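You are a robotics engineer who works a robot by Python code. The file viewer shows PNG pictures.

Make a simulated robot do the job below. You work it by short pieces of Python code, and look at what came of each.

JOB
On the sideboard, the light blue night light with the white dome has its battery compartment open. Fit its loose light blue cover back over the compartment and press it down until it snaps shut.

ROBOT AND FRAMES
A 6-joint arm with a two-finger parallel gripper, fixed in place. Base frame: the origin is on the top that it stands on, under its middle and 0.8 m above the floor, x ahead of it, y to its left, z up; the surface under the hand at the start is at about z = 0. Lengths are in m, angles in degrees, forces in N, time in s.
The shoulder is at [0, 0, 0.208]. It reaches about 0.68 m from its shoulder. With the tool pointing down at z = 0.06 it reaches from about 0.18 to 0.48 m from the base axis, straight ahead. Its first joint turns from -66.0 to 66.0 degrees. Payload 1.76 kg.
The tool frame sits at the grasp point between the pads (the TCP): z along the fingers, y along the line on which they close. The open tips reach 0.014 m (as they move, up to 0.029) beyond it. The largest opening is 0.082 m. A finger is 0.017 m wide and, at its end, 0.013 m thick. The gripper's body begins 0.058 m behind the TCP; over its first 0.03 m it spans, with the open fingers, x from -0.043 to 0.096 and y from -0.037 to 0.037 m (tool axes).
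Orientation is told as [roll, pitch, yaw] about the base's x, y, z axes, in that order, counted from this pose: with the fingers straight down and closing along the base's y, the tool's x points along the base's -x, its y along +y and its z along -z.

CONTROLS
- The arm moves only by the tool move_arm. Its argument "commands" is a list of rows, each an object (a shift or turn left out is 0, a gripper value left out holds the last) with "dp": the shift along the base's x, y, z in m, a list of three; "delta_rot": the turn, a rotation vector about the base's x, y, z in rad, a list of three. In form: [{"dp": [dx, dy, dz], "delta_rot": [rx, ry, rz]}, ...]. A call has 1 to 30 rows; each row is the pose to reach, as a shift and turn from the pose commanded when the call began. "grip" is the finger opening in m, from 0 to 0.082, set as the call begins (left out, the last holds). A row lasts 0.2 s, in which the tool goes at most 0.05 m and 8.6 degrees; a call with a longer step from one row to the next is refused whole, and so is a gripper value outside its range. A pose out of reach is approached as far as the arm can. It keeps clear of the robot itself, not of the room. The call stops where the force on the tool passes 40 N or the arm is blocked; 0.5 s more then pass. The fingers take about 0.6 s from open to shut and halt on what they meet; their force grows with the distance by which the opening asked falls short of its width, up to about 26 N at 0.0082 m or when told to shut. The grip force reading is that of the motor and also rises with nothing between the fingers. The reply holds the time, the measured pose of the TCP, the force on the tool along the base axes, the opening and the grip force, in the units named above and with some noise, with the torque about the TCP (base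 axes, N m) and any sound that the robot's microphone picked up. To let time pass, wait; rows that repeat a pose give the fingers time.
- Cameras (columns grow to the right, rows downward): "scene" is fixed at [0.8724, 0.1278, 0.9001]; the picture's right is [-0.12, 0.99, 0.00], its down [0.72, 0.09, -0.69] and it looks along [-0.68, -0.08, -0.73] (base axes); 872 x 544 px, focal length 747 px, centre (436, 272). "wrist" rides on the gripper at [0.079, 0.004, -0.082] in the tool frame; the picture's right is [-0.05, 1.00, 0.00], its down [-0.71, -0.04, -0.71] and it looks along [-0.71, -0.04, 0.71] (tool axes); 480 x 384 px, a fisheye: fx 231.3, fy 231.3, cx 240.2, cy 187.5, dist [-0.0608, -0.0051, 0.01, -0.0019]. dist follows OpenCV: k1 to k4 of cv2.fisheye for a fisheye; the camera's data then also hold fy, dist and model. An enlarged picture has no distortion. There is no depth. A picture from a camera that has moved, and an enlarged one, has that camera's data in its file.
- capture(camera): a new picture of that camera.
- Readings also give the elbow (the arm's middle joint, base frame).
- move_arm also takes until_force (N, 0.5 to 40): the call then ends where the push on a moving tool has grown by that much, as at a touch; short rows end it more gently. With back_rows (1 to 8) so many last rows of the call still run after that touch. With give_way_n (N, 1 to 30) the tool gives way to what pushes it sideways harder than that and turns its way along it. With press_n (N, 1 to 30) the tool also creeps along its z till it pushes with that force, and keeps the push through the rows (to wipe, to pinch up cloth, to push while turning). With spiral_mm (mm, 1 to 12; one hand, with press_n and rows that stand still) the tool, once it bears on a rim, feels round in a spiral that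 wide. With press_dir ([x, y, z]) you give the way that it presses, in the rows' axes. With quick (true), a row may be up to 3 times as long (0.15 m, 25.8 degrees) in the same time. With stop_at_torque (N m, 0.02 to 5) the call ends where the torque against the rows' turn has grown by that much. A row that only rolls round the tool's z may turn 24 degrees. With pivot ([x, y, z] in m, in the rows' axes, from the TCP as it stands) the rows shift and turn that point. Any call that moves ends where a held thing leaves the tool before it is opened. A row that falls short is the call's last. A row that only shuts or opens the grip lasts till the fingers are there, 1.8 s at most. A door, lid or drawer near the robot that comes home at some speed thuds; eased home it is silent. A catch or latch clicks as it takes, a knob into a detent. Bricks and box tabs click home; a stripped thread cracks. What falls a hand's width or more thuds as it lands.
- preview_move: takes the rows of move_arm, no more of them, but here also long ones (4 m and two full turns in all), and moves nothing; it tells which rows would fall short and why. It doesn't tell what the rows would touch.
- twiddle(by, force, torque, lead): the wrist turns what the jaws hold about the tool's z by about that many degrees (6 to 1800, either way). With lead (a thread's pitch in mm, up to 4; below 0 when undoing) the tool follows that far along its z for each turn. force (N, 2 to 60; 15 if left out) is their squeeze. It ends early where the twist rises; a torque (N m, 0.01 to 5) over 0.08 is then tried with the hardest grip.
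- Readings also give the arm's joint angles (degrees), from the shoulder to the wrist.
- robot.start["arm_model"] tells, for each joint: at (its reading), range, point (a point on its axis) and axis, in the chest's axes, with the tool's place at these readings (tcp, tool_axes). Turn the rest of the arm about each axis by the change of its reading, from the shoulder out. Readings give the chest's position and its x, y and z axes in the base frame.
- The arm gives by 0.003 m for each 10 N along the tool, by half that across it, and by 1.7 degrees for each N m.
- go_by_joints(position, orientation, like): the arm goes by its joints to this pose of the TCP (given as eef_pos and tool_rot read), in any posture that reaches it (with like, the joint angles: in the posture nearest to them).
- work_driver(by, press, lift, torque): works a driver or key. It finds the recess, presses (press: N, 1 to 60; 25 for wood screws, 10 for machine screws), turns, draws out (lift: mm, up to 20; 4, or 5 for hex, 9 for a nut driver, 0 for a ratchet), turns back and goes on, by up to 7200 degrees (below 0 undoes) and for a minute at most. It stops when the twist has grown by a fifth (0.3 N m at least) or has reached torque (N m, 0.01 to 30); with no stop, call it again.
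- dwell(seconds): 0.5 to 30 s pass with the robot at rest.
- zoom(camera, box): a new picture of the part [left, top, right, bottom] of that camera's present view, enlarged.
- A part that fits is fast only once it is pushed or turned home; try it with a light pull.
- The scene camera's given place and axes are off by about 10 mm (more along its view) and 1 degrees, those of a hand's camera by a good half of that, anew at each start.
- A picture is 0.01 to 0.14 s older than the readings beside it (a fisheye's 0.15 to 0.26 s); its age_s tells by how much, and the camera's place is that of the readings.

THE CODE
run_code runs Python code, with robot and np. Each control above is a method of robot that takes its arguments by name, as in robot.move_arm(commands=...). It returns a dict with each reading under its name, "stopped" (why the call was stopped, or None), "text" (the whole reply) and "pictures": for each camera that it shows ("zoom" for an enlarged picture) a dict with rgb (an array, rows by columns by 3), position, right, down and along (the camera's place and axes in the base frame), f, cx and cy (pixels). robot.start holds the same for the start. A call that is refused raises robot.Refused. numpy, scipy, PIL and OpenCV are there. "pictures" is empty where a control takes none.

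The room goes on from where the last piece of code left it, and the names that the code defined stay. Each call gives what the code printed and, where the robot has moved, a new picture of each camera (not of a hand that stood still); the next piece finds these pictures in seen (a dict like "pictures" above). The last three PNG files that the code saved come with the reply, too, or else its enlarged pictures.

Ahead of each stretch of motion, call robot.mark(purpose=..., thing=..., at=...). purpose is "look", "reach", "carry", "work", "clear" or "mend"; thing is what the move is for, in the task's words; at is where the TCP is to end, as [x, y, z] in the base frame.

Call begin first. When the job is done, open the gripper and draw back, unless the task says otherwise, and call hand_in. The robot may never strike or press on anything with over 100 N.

Request:
begin()

```text
The code runs in /workdir/runs/start0.
time: 0.0
eef_pos: [0.2824, 0.1609, 0.2505]
tool_rot: [0.0, 0.0, 0.1]
contact_force: [0.0, -0.8, -0.2]
torque: [-0.03, -0.04, 0.01]
gripper_width: 0.0817
gripper_force: 0.1
joint angles: [-29.7, 12.8, 0.0, 78.8, 0.1, 88.4, 29.6]
elbow: [0.0637, 0.0355, 0.4259]
chest position: [-0.0008, -0.0002, 0.2073]
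chest axes: [[1.0, 0.0, 0.0], [0.0, 1.0, 0.0], [0.0, 0.0, 1.0]]
at 0 s; pictures: scene, wrist
```

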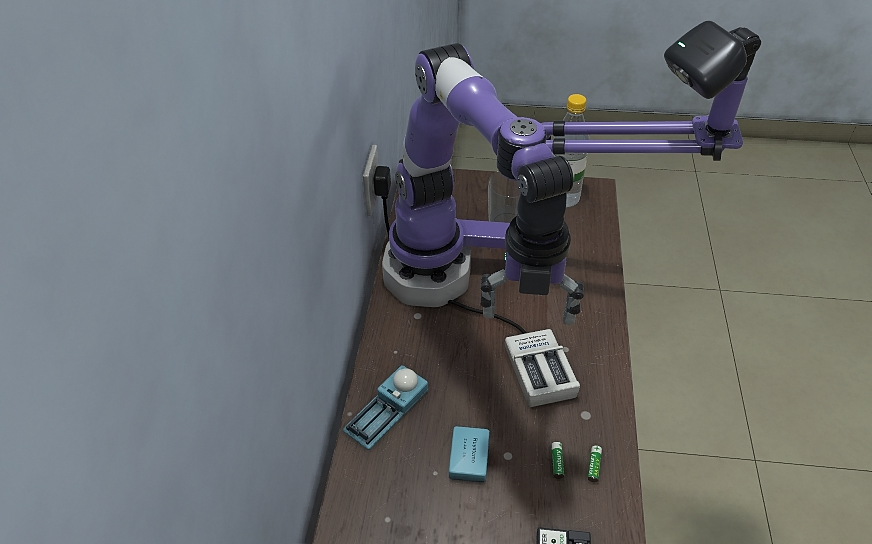

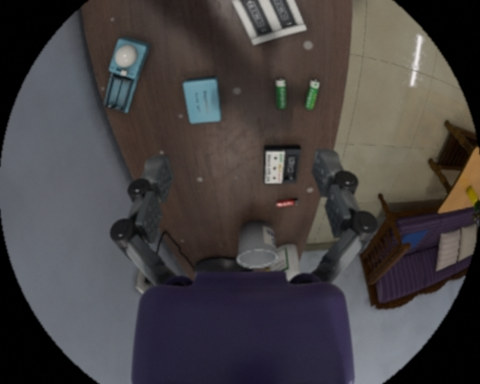

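```python
from PIL import Image
print(robot.start.keys())
for k,v in robot.start['pictures'].items():
    print(k,{a:b for a,b in v.items() if a!='rgb'})
print(robot.start['arm_model'])
r=robot.zoom(camera='scene',box=[330,350,450,460])
print(r['text'])
z1=r['pictures']['zoom']; print({a:b for a,b in z1.items() if a!='rgb'}, z1['rgb'].shape)
r=robot.zoom(camera='scene',box=[420,405,520,495])
z2=r['pictures']['zoom']; print({a:b for a,b in z2.items() if a!='rgb'}, z2['rgb'].shape)
```

```text
dict_keys(['stopped', 'text', 'time', 'eef_pos', 'tool_rot', 'contact_force', 'torque', 'gripper_width', 'gripper_force', 'joint angles', 'elbow', 'chest position', 'chest axes', 'pictures', 'arm_model'])
scene {'position': array([0.8724, 0.1278, 0.9001]), 'right': array([-0.1195,  0.9928,  0.    ]), 'down': array([ 0.7208,  0.0868, -0.6877]), 'along': array([-0.6827, -0.0822, -0.726 ]), 'f': 747.3, 'cx': 436.0, 'cy': 272.0, 'age_s': 0.026}
wrist {'position': array([0.2041, 0.1655, 0.3331]), 'right': array([0.0538, 0.9986, 0.0011]), 'down': array([ 0.7049, -0.0387,  0.7082]), 'along': array([ 0.7072, -0.0374, -0.706 ]), 'f': 231.3, 'cx': 240.2, 'cy': 187.5, 'fy': 231.3, 'dist': array([-0.0608, -0.0051,  0.01  , -0.0019]), 'model': 'fisheye', 'age_s': 0.177}
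{'at': [-29.66, 12.82, 0.0, 78.76, 0.1, 88.42, 29.55], 'range': [[-64.0, 64.0], [-84.0, 118.0], [0.0, 0.0], [2.0, 147.0], [-84.0, 84.0], [-115.0, 115.0], [-172.0, 172.0]], 'point': [[0.0, 0.0, -0.108], [0.0, 0.0, 0.0], [0.0133, 0.0076, 0.0674], [0.0654, 0.0372, 0.2192], [0.238, 0.1355, 0.2385], [0.2829, 0.161, 0.2371], [0.2829, 0.161, 0.1761]], 'axis': [[0.0, 0.0, -1.0], [-0.4948, 0.869, 0.0], [0.0, 0.0, 0.0], [-0.4948, 0.869, 0.0], [-0.0239, -0.0136, -0.9996], [-0.4933, 0.8699, 0.0], [0.0, 0.0, -1.0]], 'slides': [False, False, False, False, False, False, False], 'tcp': [0.2829, 0.161, 0.0427], 'tool_axes': [[-1.0, -0.0001, 0.0], [-0.0001, 1.0, 0.0], [0.0, 0.0, -1.0]]}
4.95 times; it has an f, cx and cy of its own
{'position': array([0.8724, 0.1278, 0.9001]), 'right': array([-0.1195,  0.9928,  0.    ]), 'down': array([ 0.7208,  0.0868, -0.6877]), 'along': array([-0.6827, -0.0822, -0.726 ]), 'f': 3695.8, 'cx': 663.5, 'cy': -385.7, 'age_s': 0.026} (544, 872, 3)
{'position': array([0.8724, 0.1278, 0.9001]), 'right': array([-0.1195,  0.9928,  0.    ]), 'down': array([ 0.7208,  0.0868, -0.6877]), 'along': array([-0.6827, -0.0822, -0.726 ]), 'f': 4517.1, 'cx': 230.5, 'cy': -803.9, 'age_s': 0.026} (544, 872, 3)
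at 0 s; pictures: 002_zoom.png, 003_zoom.png
```

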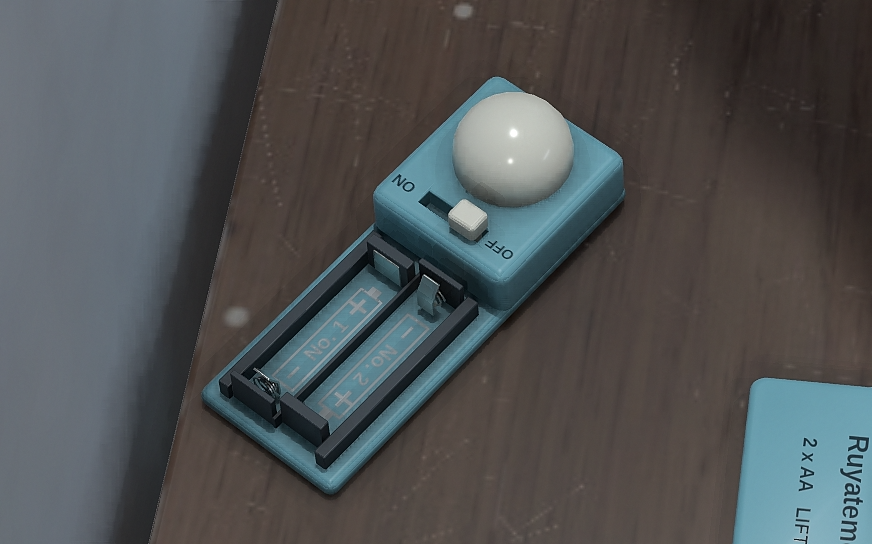

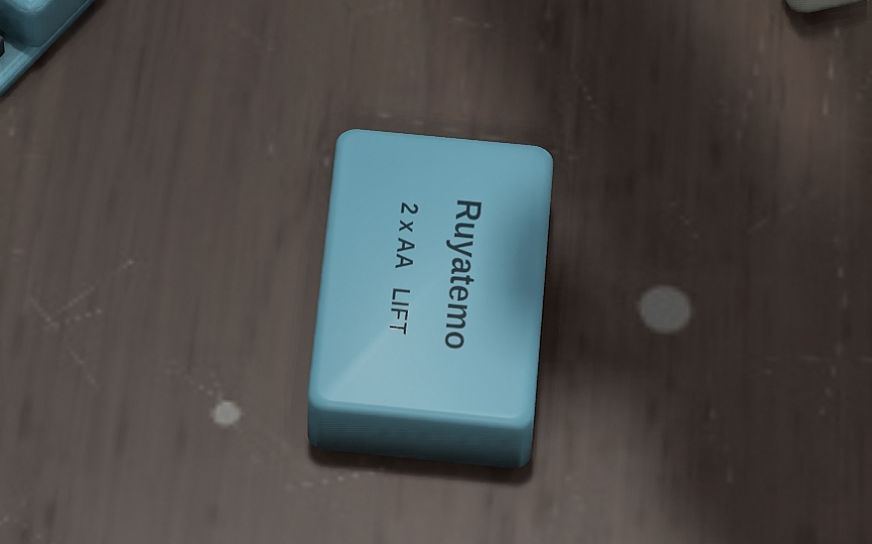

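```python
def info(p): return {a:b for a,b in p.items() if a!='rgb'}
r=robot.zoom(camera='wrist',box=[90,25,170,125])
w1=r['pictures']['zoom']; print(r['text'],info(w1), w1['rgb'].shape)
r=robot.zoom(camera='wrist',box=[165,65,240,135])
w2=r['pictures']['zoom']; print(info(w2), w2['rgb'].shape)
r=robot.zoom(camera='scene',box=[338,385,418,455])
z3=r['pictures']['zoom']; print(r['text'],info(z3), z3['rgb'].shape)
```

```text
2.31 times; it has an f, cx and cy of its own {'position': array([0.2041, 0.1655, 0.3331]), 'right': array([0.0538, 0.9986, 0.0011]), 'down': array([ 0.7049, -0.0387,  0.7082]), 'along': array([ 0.7072, -0.0374, -0.706 ]), 'f': 534.4, 'cx': 620.2, 'cy': 634.7, 'age_s': 0.177} (480, 480, 3)
{'position': array([0.2041, 0.1655, 0.3331]), 'right': array([0.0538, 0.9986, 0.0011]), 'down': array([ 0.7049, -0.0387,  0.7082]), 'along': array([ 0.7072, -0.0374, -0.706 ]), 'f': 1203.6, 'cx': 473.3, 'cy': 759.0, 'age_s': 0.177} (480, 480, 3)
7.77 times; it has an f, cx and cy of its own {'position': array([0.8724, 0.1278, 0.9001]), 'right': array([-0.1195,  0.9928,  0.    ]), 'down': array([ 0.7208,  0.0868, -0.6877]), 'along': array([-0.6827, -0.0822, -0.726 ]), 'f': 5807.7, 'cx': 886.7, 'cy': -878.2, 'age_s': 0.026} (544, 872, 3)
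at 0 s; pictures: 004_zoom.png, 005_zoom.png, 006_zoom.png
```

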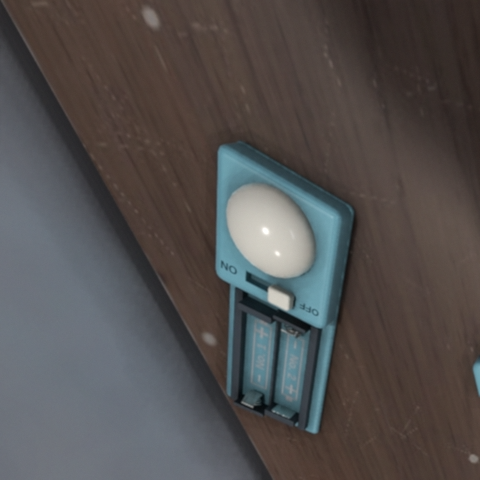

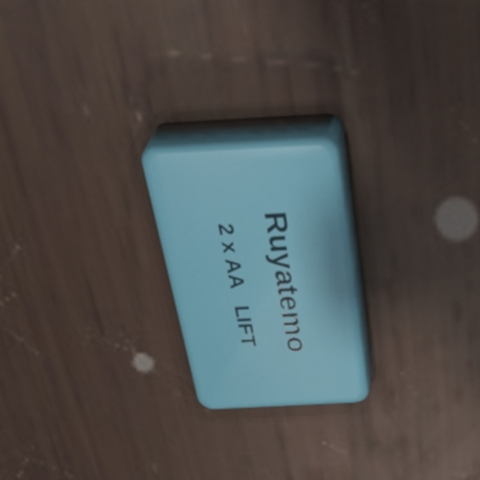

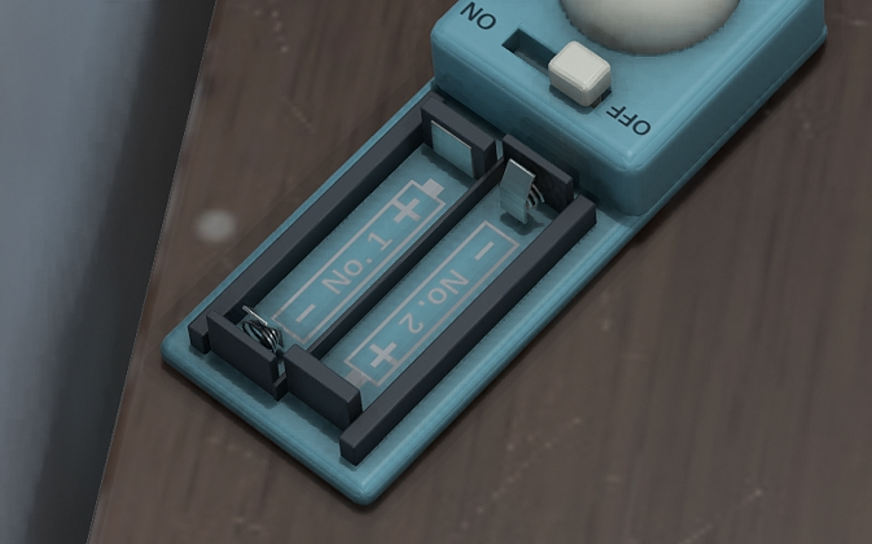

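```python
np.set_printoptions(precision=4,suppress=True)
import cv2
def ray(p,u,v):
    if p.get('model')=='fisheye':
        K=np.array([[p['f'],0,p['cx']],[0,p['fy'],p['cy']],[0,0,1]])
        x,y=cv2.fisheye.undistortPoints(np.array([[[u,v]]],float),K,np.array(p['dist']))[0,0]
    else:
        x,y=(u-p['cx'])/p['f'],(v-p['cy'])/p['f']
    d=x*p['right']+y*p['down']+p['along']
    return np.array(p['position']),d/np.linalg.norm(d)
def onz(p,u,v,z):
    o,d=ray(p,u,v); return o+d*(z-o[2])/d[2]
def tri(*obs):
    A=np.zeros((3,3));b=np.zeros(3);rs=[]
    for p,u,v in obs:
        o,d=ray(p,u,v);M=np.eye(3)-np.outer(d,d);A+=M;b+=M@o;rs.append((o,M))
    X=np.linalg.solve(A,b)
    return X,[round(float(np.linalg.norm(M@(X-o))),4) for o,M in rs]
def proj(p,X):
    d=np.array(X)-p['position'];c=np.array([d@p['right'],d@p['down'],d@p['along']])
    return np.array([p['cx']+p['f']*c[0]/c[2],p['cy']+p['f']*c[1]/c[2]])
for n,a,b in [('A',(z2,665,309),(w2,457,218)),('B',(z2,226,413),(w2,143,362)),('C',(z1,236,317),(w1,208,339)),('D',(z1,463,10),(w1,150,16))]:
    print(n,tri(a,b),onz(*a,0),onz(*b,0))
print('cover R',tri((z2,469,210),(w2,276,222)), 'T',tri((z2,398,330),(w2,246,341)))
print('switch',tri((z1,468,213),(w1,280,298)))
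for n,uv in [('tl',(338,127)),('tr',(555,147)),('br',(532,422)),('bl',(309,402))]:
    print(n,onz(z2,*uv,0.017))
for n,uv in [('br',(530,468)),('bl',(308,448))]:
    print(n,onz(z2,*uv,0.0))
for n,uv in [('tl',(142,152)),('tr',(341,142)),('br',(370,402)),('bl',(200,410))]:
    print(n,onz(w2,*uv,0.017))
for n,uv in [('l',(200,398)),('b',(331,497)),('r',(628,198))]:
    print(n,onz(z1,*uv,0.002))
```

```text
A (array([ 0.3397,  0.1587, -0.0225]), [0.0049, 0.0049]) [0.3531 0.1627 0.    ] [0.3308 0.1546 0.    ]
B (array([ 0.3774,  0.0607, -0.0191]), [0.007, 0.007]) [0.39   0.0687 0.    ] [0.3671 0.0596 0.    ]
C (array([ 0.2955, -0.0743, -0.0175]), [0.0101, 0.0101]) [ 0.3137 -0.0619  0.    ] [ 0.2877 -0.0729  0.    ]
D (array([ 0.1731, -0.0268, -0.022 ]), [0.0102, 0.0102]) [ 0.1981 -0.0149  0.    ] [ 0.17   -0.0246  0.    ]
cover R (array([ 0.3307,  0.1113, -0.002 ]), [0.0061, 0.0061]) T (array([ 0.3634,  0.0977, -0.0005]), [0.0066, 0.0066])
switch (array([ 0.2712, -0.0081,  0.0088]), [0.0085, 0.0085])
tl [0.3259 0.0864 0.017 ]
tr [0.3252 0.1353 0.017 ]
br [0.3934 0.1352 0.017 ]
bl [0.3944 0.0872 0.017 ]
br [0.3951 0.1357 0.    ]
bl [0.3961 0.0874 0.    ]
tl [0.3042 0.0785 0.017 ]
tr [0.3046 0.1279 0.017 ]
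br [0.3744 0.127  0.017 ]
bl [0.3742 0.0778 0.017 ]
l [ 0.342  -0.0662  0.002 ]
b [ 0.3682 -0.0243  0.002 ]
r [0.2615 0.0438 0.002 ]
at 0 s; pictures: none, as the robot has not moved
```

```python
S0=robot.start['pictures']['scene']; W0=robot.start['pictures']['wrist']
r=robot.zoom(camera='scene',box=[465,240,605,335])
z4=r['pictures']['zoom']; print(info(z4))
tcp=np.array(robot.start['eef_pos'])
for s in (-1,1):
    print('tip',proj(z4,tcp+[0,s*0.041,-0.014]),proj(z4,tcp+[0.0085,s*0.041,-0.014]))
r=robot.zoom(camera='scene',box=[340,130,500,330])
z5=r['pictures']['zoom']; print(info(z5)); print(proj(z5,[0,0,0]),proj(z5,[0,0,0.208]))
r=robot.zoom(camera='wrist',box=[100,110,380,290])
w3=r['pictures']['zoom']; print(info(w3))
for s in (-1,1):
    print('tip',proj(w3,tcp+[0,s*0.041,-0.014]),proj(w3,tcp+[-0.0085,s*0.041,-0.014]))
print('wall corner floor',onz(S0,457,118,-0.8), 'edge',onz(S0,314,540,0),onz(S0,372,290,0), 'far edge',onz(S0,645,540,0),onz(S0,615,180,0))
```

```text
{'position': array([0.8724, 0.1278, 0.9001]), 'right': array([-0.1195,  0.9928,  0.    ]), 'down': array([ 0.7208,  0.0868, -0.6877]), 'along': array([-0.6827, -0.0822, -0.726 ]), 'f': 4279.4, 'cx': -130.9, 'cy': 183.2, 'age_s': 0.026}
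tip [172.0264 330.1627] [169.0824 360.9467]
tip [570.9288 365.963 ] [570.6147 397.2228]
{'position': array([0.8724, 0.1278, 0.9001]), 'right': array([-0.1195,  0.9928,  0.    ]), 'down': array([ 0.7208,  0.0868, -0.6877]), 'along': array([-0.6827, -0.0822, -0.726 ]), 'f': 2032.7, 'cx': 479.5, 'cy': 386.2, 'age_s': 0.026}
[442.9826 352.4388] [438.0082  85.5523]
{'position': array([0.2041, 0.1655, 0.3331]), 'right': array([0.0538, 0.9986, 0.0011]), 'down': array([ 0.7049, -0.0387,  0.7082]), 'along': array([ 0.7072, -0.0374, -0.706 ]), 'f': 301.3, 'cx': 240.4, 'cy': 215.2, 'age_s': 0.177}
tip [140.7597 187.6534] [134.5824 171.1286]
tip [340.1381 179.1384] [344.1119 161.737 ]
wall corner floor [-1.556  -0.0822 -0.8   ] edge [ 0.4979 -0.0695  0.    ] [ 0.0783 -0.0724  0.    ] far edge [ 0.4489  0.3375 -0.    ] [-0.2505  0.3312  0.    ]
at 0 s; pictures: 007_zoom.png, 008_zoom.png, 009_zoom.png
```

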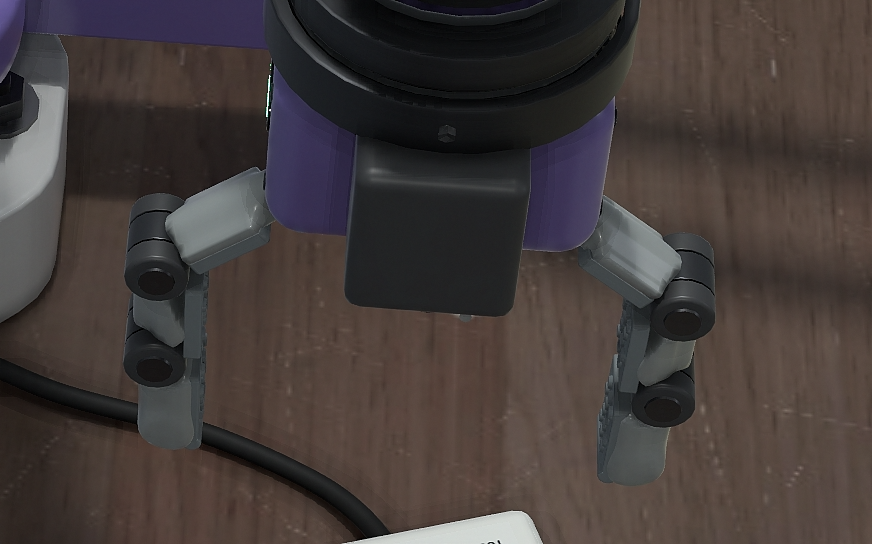

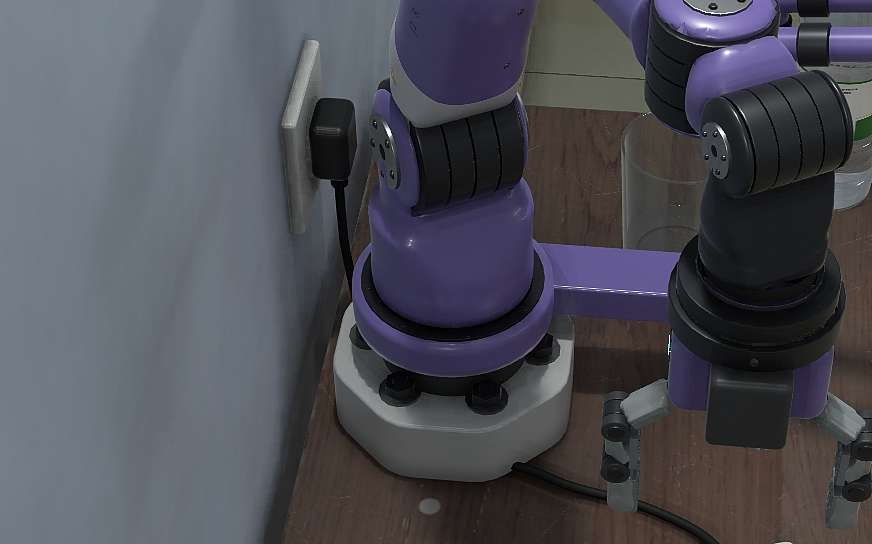

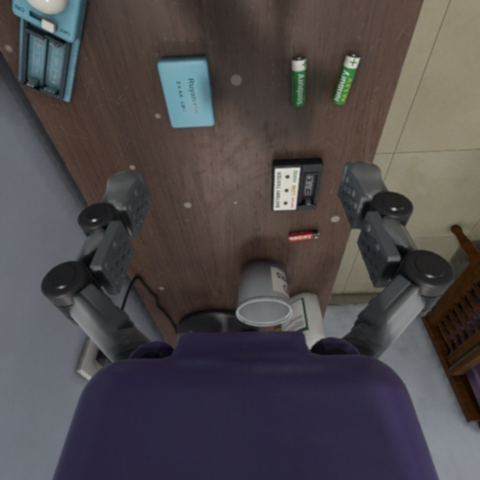

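```python
r=robot.zoom(camera='scene',box=[400,0,560,190])
z6=r['pictures']['zoom']; print(info(z6))
r=robot.zoom(camera='wrist',box=[110,210,220,320])
w4=r['pictures']['zoom']; print(info(w4))
r=robot.zoom(camera='wrist',box=[50,0,200,200])
w5=r['pictures']['zoom']; print(info(w5))
```

```text
{'position': array([0.8724, 0.1278, 0.9001]), 'right': array([-0.1195,  0.9928,  0.    ]), 'down': array([ 0.7208,  0.0868, -0.6877]), 'along': array([-0.6827, -0.0822, -0.726 ]), 'f': 2139.7, 'cx': 310.0, 'cy': 778.8, 'age_s': 0.026}
{'position': array([0.2041, 0.1655, 0.3331]), 'right': array([0.0538, 0.9986, 0.0011]), 'down': array([ 0.7049, -0.0387,  0.7082]), 'along': array([ 0.7072, -0.0374, -0.706 ]), 'f': 690.5, 'cx': 539.3, 'cy': -68.0, 'age_s': 0.177}
{'position': array([0.2041, 0.1655, 0.3331]), 'right': array([0.0538, 0.9986, 0.0011]), 'down': array([ 0.7049, -0.0387,  0.7082]), 'along': array([ 0.7072, -0.0374, -0.706 ]), 'f': 216.1, 'cx': 463.3, 'cy': 463.3, 'age_s': 0.177}
at 0 s; pictures: 010_zoom.png, 011_zoom.png, 012_zoom.png
```

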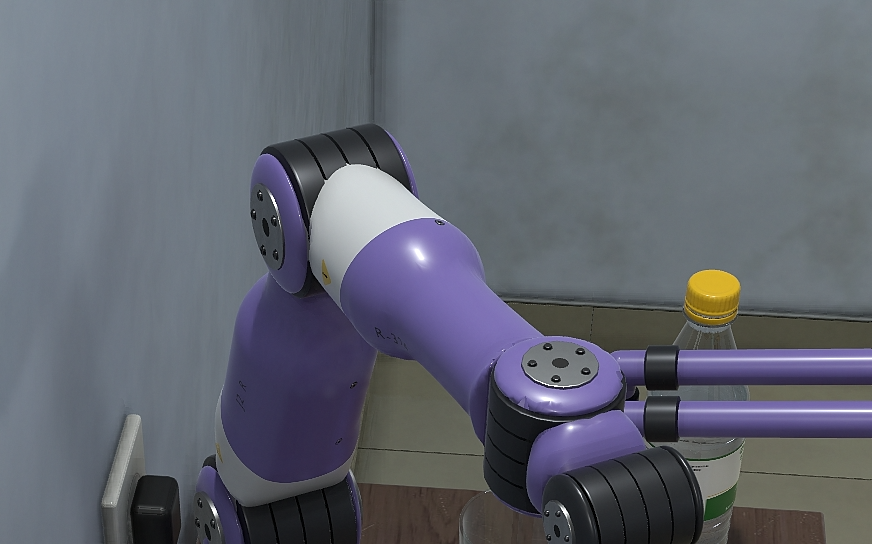

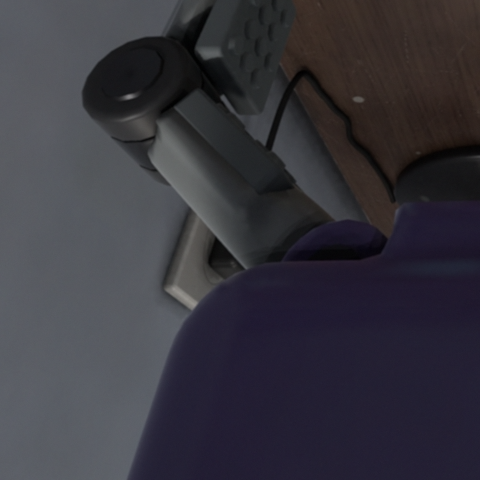

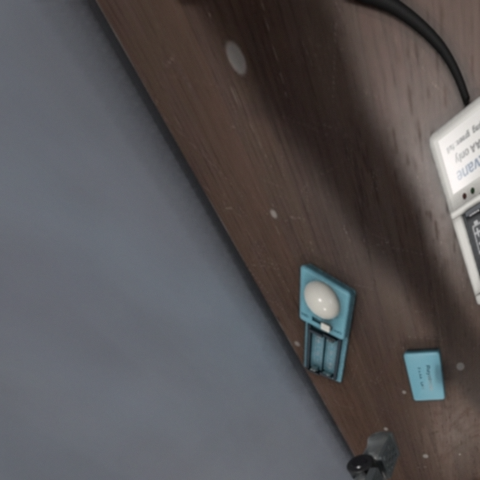

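```python
from scipy.spatial.transform import Rotation as Rot
CMD={'p':np.array([0.2826,0.1610,0.2503]),'R':Rot.identity()}
def ease(n):
    t=np.arange(1,n+1)/n
    return 0.5-0.5*np.cos(np.pi*t)
def rows_to(p,R=None,n=None,vmax=0.035,lin=False):
    dp=np.array(p,float)-CMD['p']
    rv=np.zeros(3) if R is None else (R*CMD['R'].inv()).as_rotvec()
    if n is None:
        n=max(2,int(np.ceil(1.57*max(np.linalg.norm(dp)/vmax,np.degrees(np.linalg.norm(rv))/7))))
    s=np.arange(1,n+1)/n if lin else ease(n)
    return [{'dp':(dp*k).tolist(),'delta_rot':(rv*k).tolist()} for k in s]
def run(rows,**kw):
    r=robot.move_arm(commands=rows,**kw)
    if r['stopped'] is None:
        CMD['p']=CMD['p']+np.array(rows[-1].get('dp',[0,0,0]))
        CMD['R']=Rot.from_rotvec(rows[-1].get('delta_rot',[0,0,0]))*CMD['R']
    print(r['text']); print('CMD',CMD['p'],CMD['R'].as_euler('xyz',degrees=True))
    return r
tgt=[0.337,0.103,0.095]
robot.mark(purpose='reach',thing='light blue cover',at=tgt)
r1=run(rows_to(tgt),grip=0.066)
```

```text
time: 2.1
eef_pos: [0.3384, 0.1015, 0.095]
tool_rot: [0.0, 0.0, 0.1]
contact_force: [0.2, -0.2, -0.4]
torque: [-0.01, 0.02, 0.03]
gripper_width: 0.0655
gripper_force: 0.1
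joint angles: [-16.9, 27.6, 0.0, 94.4, -0.1, 58.0, 16.9]
elbow: [0.1216, 0.0388, 0.3991]
joints allow a turn about the tool's z of: [150.0, -190.0]
chest position: [-0.0008, -0.0002, 0.2073]
chest axes: [[1.0, 0.0, 0.0], [0.0, 1.0, 0.0], [0.0, 0.0, 1.0]]
CMD [0.337 0.103 0.095] [0. 0. 0.]
at 2 s; pictures: scene, wrist
```

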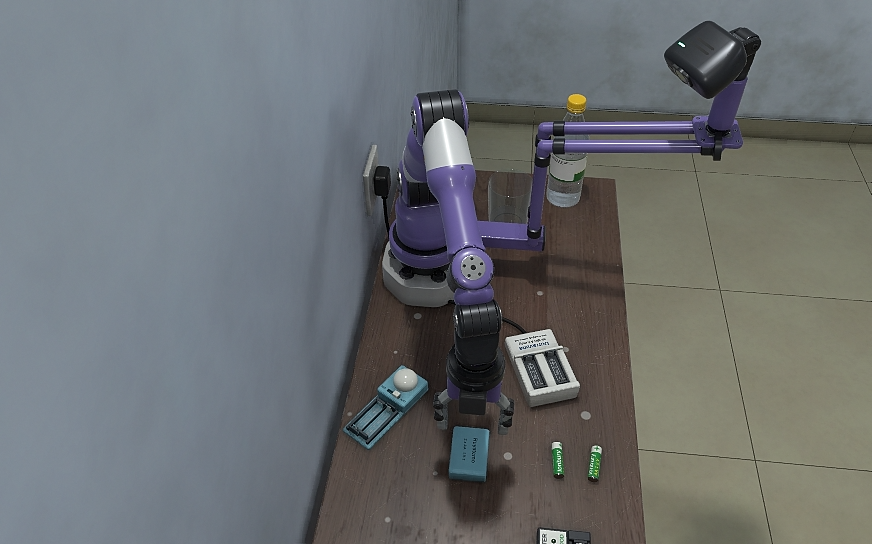

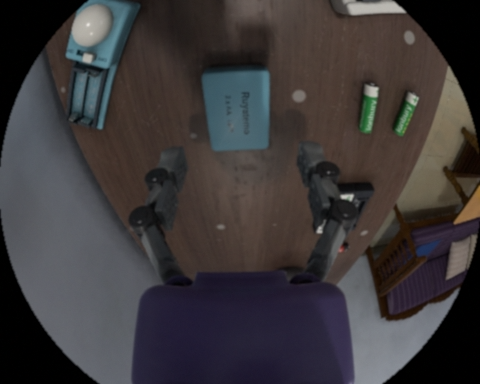

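```python
W1=seen['wrist']; print(info(W1))
r=robot.zoom(camera='wrist',box=[180,50,315,170])
w6=r['pictures']['zoom']; print(info(w6))
r=robot.zoom(camera='wrist',box=[50,30,140,140])
w7=r['pictures']['zoom']; print(info(w7))
r=robot.zoom(camera='scene',box=[410,380,550,490])
z7=r['pictures']['zoom']; print(info(z7))
rd=robot.capture(camera='wrist'); print(rd['text'])
```

```text
{'position': array([0.2597, 0.1067, 0.1762]), 'right': array([0.0549, 0.9985, 0.0023]), 'down': array([ 0.7064, -0.0405,  0.7067]), 'along': array([ 0.7057, -0.0372, -0.7076]), 'f': 231.3, 'cx': 240.2, 'cy': 187.5, 'fy': 231.3, 'dist': array([-0.0608, -0.0051,  0.01  , -0.0019]), 'model': 'fisheye', 'age_s': 0.168}
{'position': array([0.2597, 0.1067, 0.1762]), 'right': array([0.0549, 0.9985, 0.0023]), 'down': array([ 0.7064, -0.0405,  0.7067]), 'along': array([ 0.7057, -0.0372, -0.7076]), 'f': 670.2, 'cx': 211.4, 'cy': 511.9, 'age_s': 0.168}
{'position': array([0.2597, 0.1067, 0.1762]), 'right': array([0.0549, 0.9985, 0.0023]), 'down': array([ 0.7064, -0.0405,  0.7067]), 'along': array([ 0.7057, -0.0372, -0.7076]), 'f': 250.2, 'cx': 536.5, 'cy': 536.5, 'age_s': 0.168}
{'position': array([0.8724, 0.1278, 0.9001]), 'right': array([-0.1195,  0.9928,  0.    ]), 'down': array([ 0.7208,  0.0868, -0.6877]), 'along': array([-0.6827, -0.0822, -0.726 ]), 'f': 3695.8, 'cx': 218.4, 'cy': -534.1, 'age_s': 0.05}
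taken
at 2 s; pictures: 015_zoom.png, 016_zoom.png, 017_zoom.png
```

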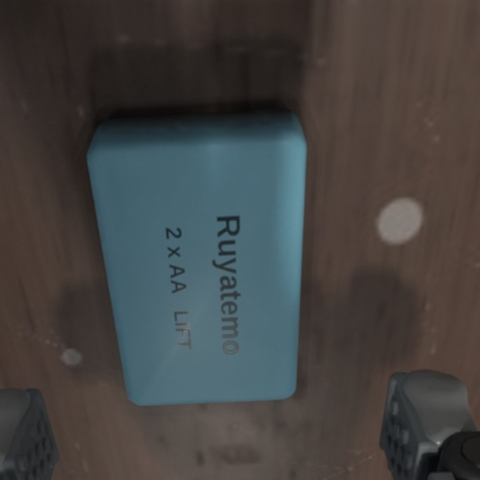

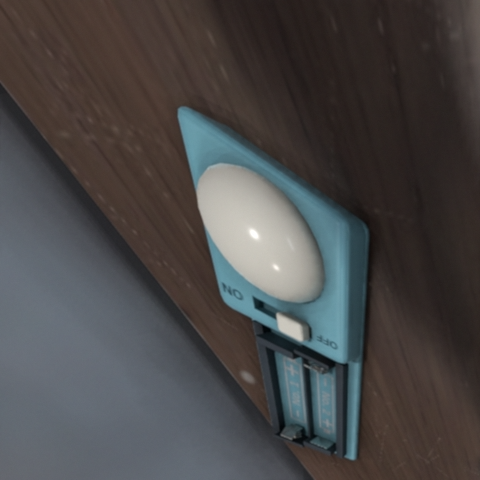

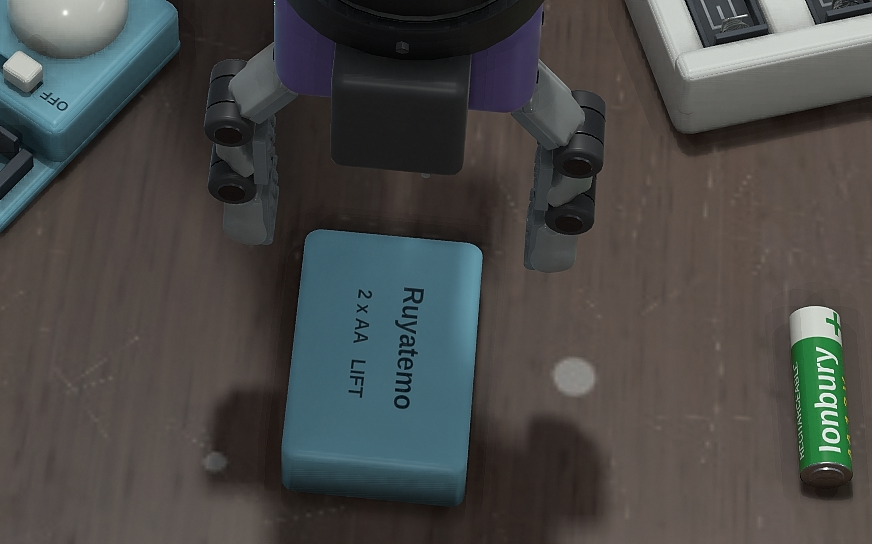

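```python
S1=seen['scene']
def cen(p,u,v,rad):
    g=p['rgb'].astype(float).mean(2)
    for it in range(3):
        yy,xx=np.mgrid[0:g.shape[0],0:g.shape[1]]
        d=np.hypot(xx-u,yy-v); m=d<=rad; ring=(d>rad)&(d<rad*1.3+1)
        bg=np.median(g[ring]); pk=np.percentile(g[m],98)
        w=np.clip((g-bg)/(pk-bg)-0.35,0,0.4)*m
        u,v=(w*xx).sum()/w.sum(),(w*yy).sum()/w.sum()
    return (round(u,2),round(v,2))
spots={'A':[('s',z2,665,309,36),('w',w2,457,218,28),('w',w6,399,221,32)],
'B':[('s',z2,226,413,20),('w',w2,143,362,14),('w',w6,71,357,14)],
'C':[('s',z1,236,317,18),('w',w1,208,339,10),('w',w7,247,377,10)],
'D':[('s',S0,424,352,3),('w',w1,150,16,15)],
'E':[('s',S0,586,415,7),('w',W0,308,45,7),('w',W1,409,38,10)],
'F':[('s',S0,388,520,5),('w',W0,200,179,4),('w',W1,220,227,6)],
'G':[('s',S0,418,316,6),('w',w5,235,57,22)],
}
spots['D'][0]=('s',S0,395,352,3)
OBS={}
for k,l in spots.items():
    OBS[k]=[(c,p,*cen(p,u,v,rad)) for c,p,u,v,rad in l]
    print(k,[(o[2],o[3]) for o in OBS[k]],[onz(o[1],o[2],o[3],0)[:2] for o in OBS[k]])
r=robot.zoom(camera='wrist',box=[130,125,210,205]); w8=r['pictures']['zoom']; print(info(w8))
r=robot.zoom(camera='wrist',box=[280,125,360,205]); w9=r['pictures']['zoom']; print(info(w9))
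r=robot.zoom(camera='wrist',box=[90,180,230,320]); w10=r['pictures']['zoom']; print(info(w10))
```

```text
A [(np.float64(664.65), np.float64(308.66)), (np.float64(456.41), np.float64(218.64)), (np.float64(399.5), np.float64(220.59))] [array([0.353 , 0.1626]), array([0.331 , 0.1544]), array([0.3316, 0.152 ])]
B [(np.float64(225.95), np.float64(412.91)), (np.float64(142.72), np.float64(362.07)), (np.float64(70.08), np.float64(356.7))] [array([0.39  , 0.0687]), array([0.3671, 0.0596]), array([0.3669, 0.0585])]
C [(np.float64(236.1), np.float64(316.26)), (np.float64(208.71), np.float64(338.4)), (np.float64(246.98), np.float64(376.59))] [array([ 0.3134, -0.0619]), array([ 0.2874, -0.0723]), array([ 0.2886, -0.0702])]
D [(np.float64(394.99), np.float64(351.63)), (np.float64(150.48), np.float64(17.24))] [array([ 0.1975, -0.0157]), array([ 0.1703, -0.0246])]
E [(np.float64(585.35), np.float64(414.97)), (np.float64(307.67), np.float64(44.83)), (np.float64(408.96), np.float64(37.1))] [array([0.2755, 0.2672]), array([0.2537, 0.2601]), array([0.2564, 0.2566])]
F [(np.float64(387.12), np.float64(519.21)), (np.float64(199.55), np.float64(179.0)), (np.float64(220.53), np.float64(226.44))] [array([0.4604, 0.016 ]), array([0.5094, 0.0683]), array([0.5063, 0.0676])]
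G [(np.float64(417.0), np.float64(315.82)), (np.float64(234.51), np.float64(58.98))] [array([0.1237, 0.0076]), array([ 0.0945, -0.0021])]
{'position': array([0.2597, 0.1067, 0.1762]), 'right': array([0.0549, 0.9985, 0.0023]), 'down': array([ 0.7064, -0.0405,  0.7067]), 'along': array([ 0.7057, -0.0372, -0.7076]), 'f': 1166.6, 'cx': 633.7, 'cy': 370.9, 'age_s': 0.168}
{'position': array([0.2597, 0.1067, 0.1762]), 'right': array([0.0549, 0.9985, 0.0023]), 'down': array([ 0.7064, -0.0405,  0.7067]), 'along': array([ 0.7057, -0.0372, -0.7076]), 'f': 1120.7, 'cx': -195.9, 'cy': 368.5, 'age_s': 0.168}
{'position': array([0.2597, 0.1067, 0.1762]), 'right': array([0.0549, 0.9985, 0.0023]), 'down': array([ 0.7064, -0.0405,  0.7067]), 'along': array([ 0.7057, -0.0372, -0.7076]), 'f': 520.4, 'cx': 502.7, 'cy': 28.2, 'age_s': 0.168}
at 2 s; pictures: 019_zoom.png, 020_zoom.png, 021_zoom.png
```

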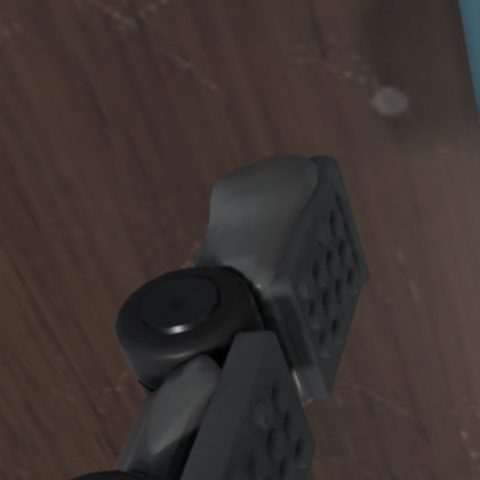

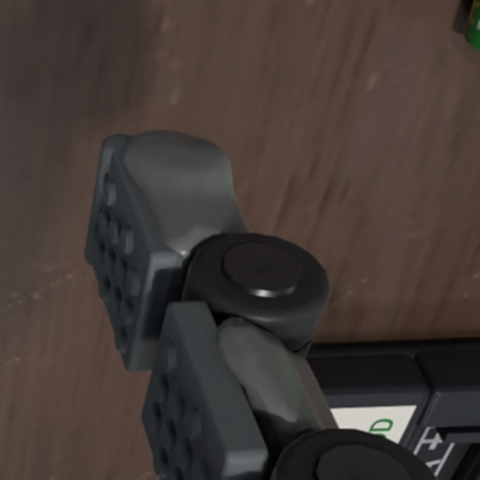

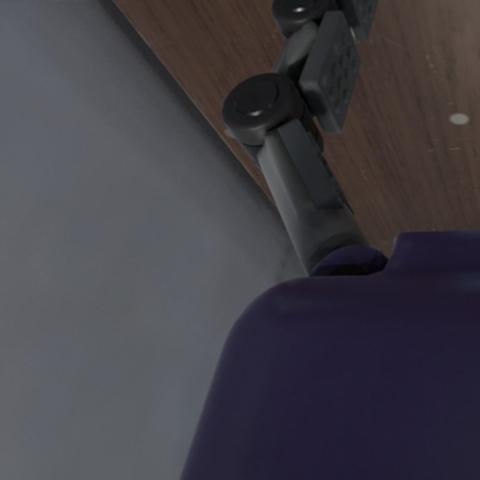

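```python
from scipy.optimize import least_squares
OBS['F']=OBS['F'][1:]
def Rcam(p): 
    M=np.array([p['right'],p['down'],p['along']]).T
    U,_,Vt=np.linalg.svd(M); return U@Vt
def projc(p,pos,R,X):
    c=R.T@(np.array(X)-pos)
    if p.get('model')=='fisheye':
        rr=np.hypot(c[0],c[1]); th=np.arctan2(rr,c[2]); k=p['dist']
        td=th*(1+k[0]*th**2+k[1]*th**4+k[2]*th**6+k[3]*th**8)
        return np.array([p['cx']+p['f']*td*c[0]/rr,p['cy']+p['fy']*td*c[1]/rr])
    return np.array([p['cx']+p['f']*c[0]/c[2],p['cy']+p['f']*c[1]/c[2]])
# nominal camera in tool frame
T0=np.diag([-1.,1,-1])
def toolR(rpy): return Rot.from_euler('xyz',rpy,degrees=True).as_matrix()@T0
for rr,p in ((robot.start,W0),(r1,r1['pictures']['wrist']),(r1,W1)):
    Rt=toolR(rr['tool_rot']); print(Rt.T@(p['position']-rr['eef_pos']), (Rt.T@Rcam(p)).T.ravel())
print(rd.keys())
```

```text
Traceback (most recent call last):
  File "code9", line 17, in <module>
    for rr,p in ((robot.start,W0),(r1,r1['pictures']['wrist']),(r1,W1)):
                                      ~~~~~~~~~~~~~~^^^^^^^^^
KeyError: 'wrist'
at 2 s; pictures: none, as the robot has not moved
```

```python
for rr,p in ((robot.start,W0),(r1,W1)):
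    Rt=toolR(rr['tool_rot']); print(Rt.T@(p['position']-rr['eef_pos']), (Rt.T@Rcam(p)).T.ravel())
print(rd.keys(), info(rd['pictures']['wrist']))
print(W0['position'],W1['position'],W1['position']-W0['position'], CMD['p']-np.array([0.2826,0.1610,0.2503]))
```

```text
[ 0.0783  0.0047 -0.0826] [-0.0555  0.9985 -0.0011 -0.7049 -0.04   -0.7082 -0.7072 -0.0386  0.706 ]
[ 0.0787  0.0053 -0.0812] [-0.0567  0.9984 -0.0023 -0.7063 -0.0417 -0.7067 -0.7056 -0.0384  0.7075]
dict_keys(['stopped', 'text', 'taken', 'pictures']) {'position': array([0.2597, 0.1067, 0.1762]), 'right': array([0.0549, 0.9985, 0.0023]), 'down': array([ 0.7064, -0.0405,  0.7067]), 'along': array([ 0.7057, -0.0372, -0.7076]), 'f': 231.3, 'cx': 240.2, 'cy': 187.5, 'fy': 231.3, 'dist': array([-0.0608, -0.0051,  0.01  , -0.0019]), 'model': 'fisheye', 'age_s': 0.168}
[0.2041 0.1655 0.3331] [0.2597 0.1067 0.1762] [ 0.0556 -0.0588 -0.1569] [ 0.0544 -0.058  -0.1553]
at 2 s; pictures: none, as the robot has not moved
```

```python
cnom=np.array([0.0787,0.0045,-0.082])
Rnom=Rot.from_matrix([toolR([0,0,0]).T@Rcam(W0),toolR([0,0,0]).T@Rcam(W1)]).mean().as_matrix()
print(Rnom.T)
VIEWS={}  # key -> (tool pos, tool R)
def vkey(p): return tuple(np.round(p['position'],4))
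VIEWS[vkey(W0)]=(np.array([0.2826,0.1610,0.2507]),toolR([0,0,0]))
VIEWS[vkey(W1)]=(np.array([0.3378,0.1022,0.0947]),toolR([0,0,0]))
PTS={k:dict(obs=v,table=True,sig=1.0) for k,v in OBS.items()}
PTS['sw']=dict(obs=[('s',z1,468,213),('w',w1,280,298),('w',w7,291,326)],table=False,sig=1.5)
PTS['R']=dict(obs=[('s',z2,469,210),('w',w2,276,222),('w',w6,229,224)],table=False,sig=1.5)
PTS['o']=dict(obs=[('s',z2,455,342),('w',w2,294,344),('w',w6,230,347)],table=False,sig=1.5)
PTS['2']=dict(obs=[('s',z2,409,209),('w',w2,226,229),('w',w6,173,233)],table=False,sig=1.5)
# finger obs: cam, picture, u, v, view key, sign x, sign y, width, ext index
k0,k1=vkey(W0),vkey(W1)
FING=[('w',w8,333,157,k1,1,-1,0.0655,1),('w',w8,369,277,k1,-1,-1,0.0655,1),('w',w9,105,137,k1,1,1,0.0655,1),('w',w9,85,255,k1,-1,1,0.0655,1),
('s',z7,273,242,k1,-1,-1,0.0655,1),('s',z7,524,267,k1,-1,1,0.0655,1),('s',z4,201,446,k0,-1,-1,0.0817,0),('s',z4,598,480,k0,-1,1,0.0817,0),
('w',w3,141,172,k0,1,-1,0.0817,0),('w',w3,151,203,k0,-1,-1,0.0817,0),('w',w3,346,165,k0,1,1,0.0817,0),('w',w3,338,195,k0,-1,1,0.0817,0)]
CAL={}
def unpack(x):
    c=dict(sp=x[0:3],sr=x[3:6],wp=x[6:9],wr=x[9:12],tz=x[12],a=x[13],ext=x[14:18],dw=x[18]); i=19
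    c['v']={}
    for k in VIEWS: c['v'][k]=x[i:i+6]; i+=6
    c['X']={}
    for k in PTS: c['X'][k]=x[i:i+3]; i+=3
    return c
def toolpose(c,k):
    p,R=VIEWS[k]; d=c['v'].get(k,np.zeros(6))
    return p+d[:3],Rot.from_rotvec(d[3:]).as_matrix()@R
def campose(c,cam,p):
    if cam=='s': return p['position']+c['sp'],Rot.from_rotvec(c['sr']).as_matrix()@Rcam(p)
    tp,tR=toolpose(c,vkey(p))
    return tp+tR@(cnom+c['wp']),tR@Rot.from_rotvec(c['wr']).as_matrix()@Rnom
def sigpx(cam,p): return max(0.35,p['f']/(747 if cam=='s' else 231)*0.25)
def res(x,verbose=False):
    c=unpack(x); o=[c['sp']/0.01,c['sr']/0.015,c['wp']/0.005,c['wr']/0.009,[c['tz']/0.002,(c['a']-0.008)/0.001,(c['ext'][0]-0.014)/0.001,(c['ext'][1]-0.020)/0.004,(c['ext'][2]-0.024)/0.004,(c['ext'][3]-0.029)/0.002,c['dw']/0.001]]
    for k,d in c['v'].items(): o+= [d[:3]/0.0006,d[3:]/0.002]
    for k,P in PTS.items():
        X=c['X'][k]
        if P['table']: o.append([(X[2]-c['tz'])/0.0001])
        for cam,p,u,v in P['obs']:
            e=projc(p,*campose(c,cam,p),X)-[u+0.5,v+0.5]; o.append(e/(sigpx(cam,p)*P['sig']))
            if verbose: print(k,cam,np.round(e,1),end='; ')
    for cam,p,u,v,k,sx,sy,w,ei in FING:
        tp,tR=toolpose(c,k); X=tp+tR@np.array([sx*c['a'],sy*(w+c['dw'])/2,c['ext'][ei]])
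        e=projc(p,*campose(c,cam,p),X)-[u+0.5,v+0.5]; o.append(e/(sigpx(cam,p)*2.5))
        if verbose: print('fing',cam,np.round(e,1),end='; ')
    return np.concatenate([np.ravel(a) for a in o])
def solve(verbose=True):
    x0=[np.zeros(13),[0.008,0.014,0.02,0.024,0.029,0],np.zeros(6*len(VIEWS))]
    for k,P in PTS.items():
        o=[a for a in P['obs'] if a[0]=='w']+P['obs']; x0.append(onz(*o[0][1:],0 if P['table'] else 0.015))
    s=least_squares(res,np.concatenate(x0),x_scale=0.001,loss='soft_l1',f_scale=2)
    c=unpack(s.x); CAL.clear(); CAL.update(c)
    if verbose: res(s.x,True); print()
    sd=unpack(np.sqrt(np.diag(np.linalg.inv(s.jac.T@s.jac))))
    print('cost',s.cost)
    for k in ('sp','sr','wp','wr','tz','a','ext','dw'): print(k,c[k],'+-',sd[k])
    for k in c['v']: print('view',c['v'][k])
    for k in c['X']: print(k,c['X'][k],'+-',sd['X'][k])
def fix(cam,p):
    q=dict(p); pos,R=campose(CAL,cam,p); q['position']=pos; q['right'],q['down'],q['along']=R.T; q['cx']=p['cx']-0.5; q['cy']=p['cy']-0.5; return q
solve()
```

```text
[[-0.0544  0.9985 -0.0017]
 [-0.7057 -0.0396 -0.7074]
 [-0.7065 -0.0373  0.7068]]
A s [ 0.3 -0.1]; A w [-0.4 -0.1]; A w [0.  0.1]; B s [-0.8 -0.2]; B w [-0.6  0.1]; B w [ 0.5 -0.1]; C s [-0.  -0.1]; C w [0.1 0.2]; C w [-0.  -0.1]; D s [ 0.2 -0. ]; D w [-0.1  0.1]; E s [-0.1  0.1]; E w [0. 0.]; E w [ 0.  -0.1]; F w [ 0.1 -0. ]; F w [-0.  0.]; G s [-0.3 -0.2]; G w [ 0.1 -0. ]; sw s [2.3 2. ]; sw w [-0.4 -0.3]; sw w [-0.2  0.1]; R s [ 0.6 -0.1]; R w [ 0.7 -0.9]; R w [-0.3  0.3]; o s [-0.9 -0.2]; o w [0.5 0.2]; o w [ 0.1 -0.1]; 2 s [0.4 0.1]; 2 w [-0.2  0.3]; 2 w [-0.  -0.1]; fing w [4.1 0.9]; fing w [ 0.9 -1.8]; fing w [0.1 1.7]; fing w [1.  0.6]; fing s [-0.8  0.9]; fing s [-0.2 -0.4]; fing s [-1.3 -0.1]; fing s [ 1.8 -1.6]; fing w [-0.9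  0.3]; fing w [-0.  -0.3]; fing w [-0.5 -1.3]; fing w [-0.1  0.6]; 
cost 10.376403992092293
sp [ 0.0033 -0.0005  0.0095] +- [0.0037 0.0039 0.0043]
sr [-0.0137  0.0149 -0.0029] +- [0.0032 0.0034 0.0041]
wp [ 0.0022 -0.0012 -0.0023] +- [0.0007 0.0005 0.0011]
wr [ 0.0036 -0.0047 -0.0021] +- [0.0028 0.0036 0.0037]
tz -0.001886827624240248 +- 0.001257933411782757
a 0.008420655324409576 +- 0.00017175684554022994
ext [0.0136 0.0217 0.024  0.029 ] +- [0.0009 0.001  0.004  0.002 ]
dw 0.0005089124923352306 +- 0.0004934259617011997
view [ 0.0002 -0.0002 -0.0002 -0.0005 -0.0007 -0.0003]
view [-0.0002  0.0002  0.0004  0.0001  0.0006  0.0003]
A [ 0.3319  0.152  -0.0019] +- [0.0007 0.0007 0.0013]
B [ 0.3689  0.0558 -0.0019] +- [0.0008 0.0008 0.0013]
C [ 0.2885 -0.0779 -0.0019] +- [0.001  0.0013 0.0013]
D [ 0.1695 -0.0294 -0.0019] +- [0.0011 0.0012 0.0013]
E [ 0.2541  0.2595 -0.0019] +- [0.001  0.001  0.0013]
F [ 0.515   0.0657 -0.0019] +- [0.0018 0.0012 0.0013]
G [ 0.0929 -0.0061 -0.0019] +- [0.0014 0.0013 0.0013]
sw [ 0.265  -0.0111  0.0258] +- [0.0008 0.001  0.0014]
R [0.3228 0.1063 0.017 ] +- [0.0007 0.0006 0.0013]
o [0.3565 0.1056 0.0169] +- [0.0008 0.0007 0.0013]
2 [0.3242 0.0927 0.0171] +- [0.0007 0.0006 0.0013]
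at 2 s; pictures: none, as the robot has not moved
```

```python
def rectify(p,c,yaw,z,hw,hl,s=8000):
    # columns: local y (v), rows: local x (u)
    a=np.radians(yaw); ex=np.array([np.cos(a),np.sin(a),0]); ey=np.array([-np.sin(a),np.cos(a),0])
    U,V=np.meshgrid(np.arange(-hl,hl,1/s),np.arange(-hw,hw,1/s),indexing='ij')
    X=np.array([c[0],c[1],z])+U[...,None]*ex+V[...,None]*ey-p['position']
    cz=X@p['along']; mu=p['cx']+p['f']*(X@p['right'])/cz; mv=p['cy']+p['f']*(X@p['down'])/cz
    return cv2.remap(np.ascontiguousarray(p['rgb']),mu.astype(np.float32),mv.astype(np.float32),cv2.INTER_CUBIC)
def grid(im,hw,hl,s=8000,step=0.01):
    im=im.copy(); ov=im.copy()
    for k in range(-20,21):
        x=int(round((k*step+hw)*s)); y=int(round((k*step+hl)*s)); col=(255,0,0) if k==0 else (255,255,0)
        cv2.line(ov,(x,0),(x,im.shape[0]),col,1); cv2.line(ov,(0,y),(im.shape[1],y),col,1)
    return cv2.addWeighted(im,0.6,ov,0.4,0)
ims=[grid(rectify(fix(c,p),(0.339,0.100),0,0.017,0.04,0.05,6000),0.04,0.05,6000) for c,p in (('s',z2),('w',w2),('w',w6))]
Image.fromarray(np.hstack(ims)).save('cov.png')
ims=[grid(rectify(fix(c,p),(0.30,-0.035),-33,0.003,0.04,0.06,6000),0.04,0.06,6000) for c,p in (('s',z3),('w',w1),('w',w7))]
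Image.fromarray(np.hstack(ims)).save('nl.png')
```

```text
at 2 s; pictures: cov.png, nl.png
```

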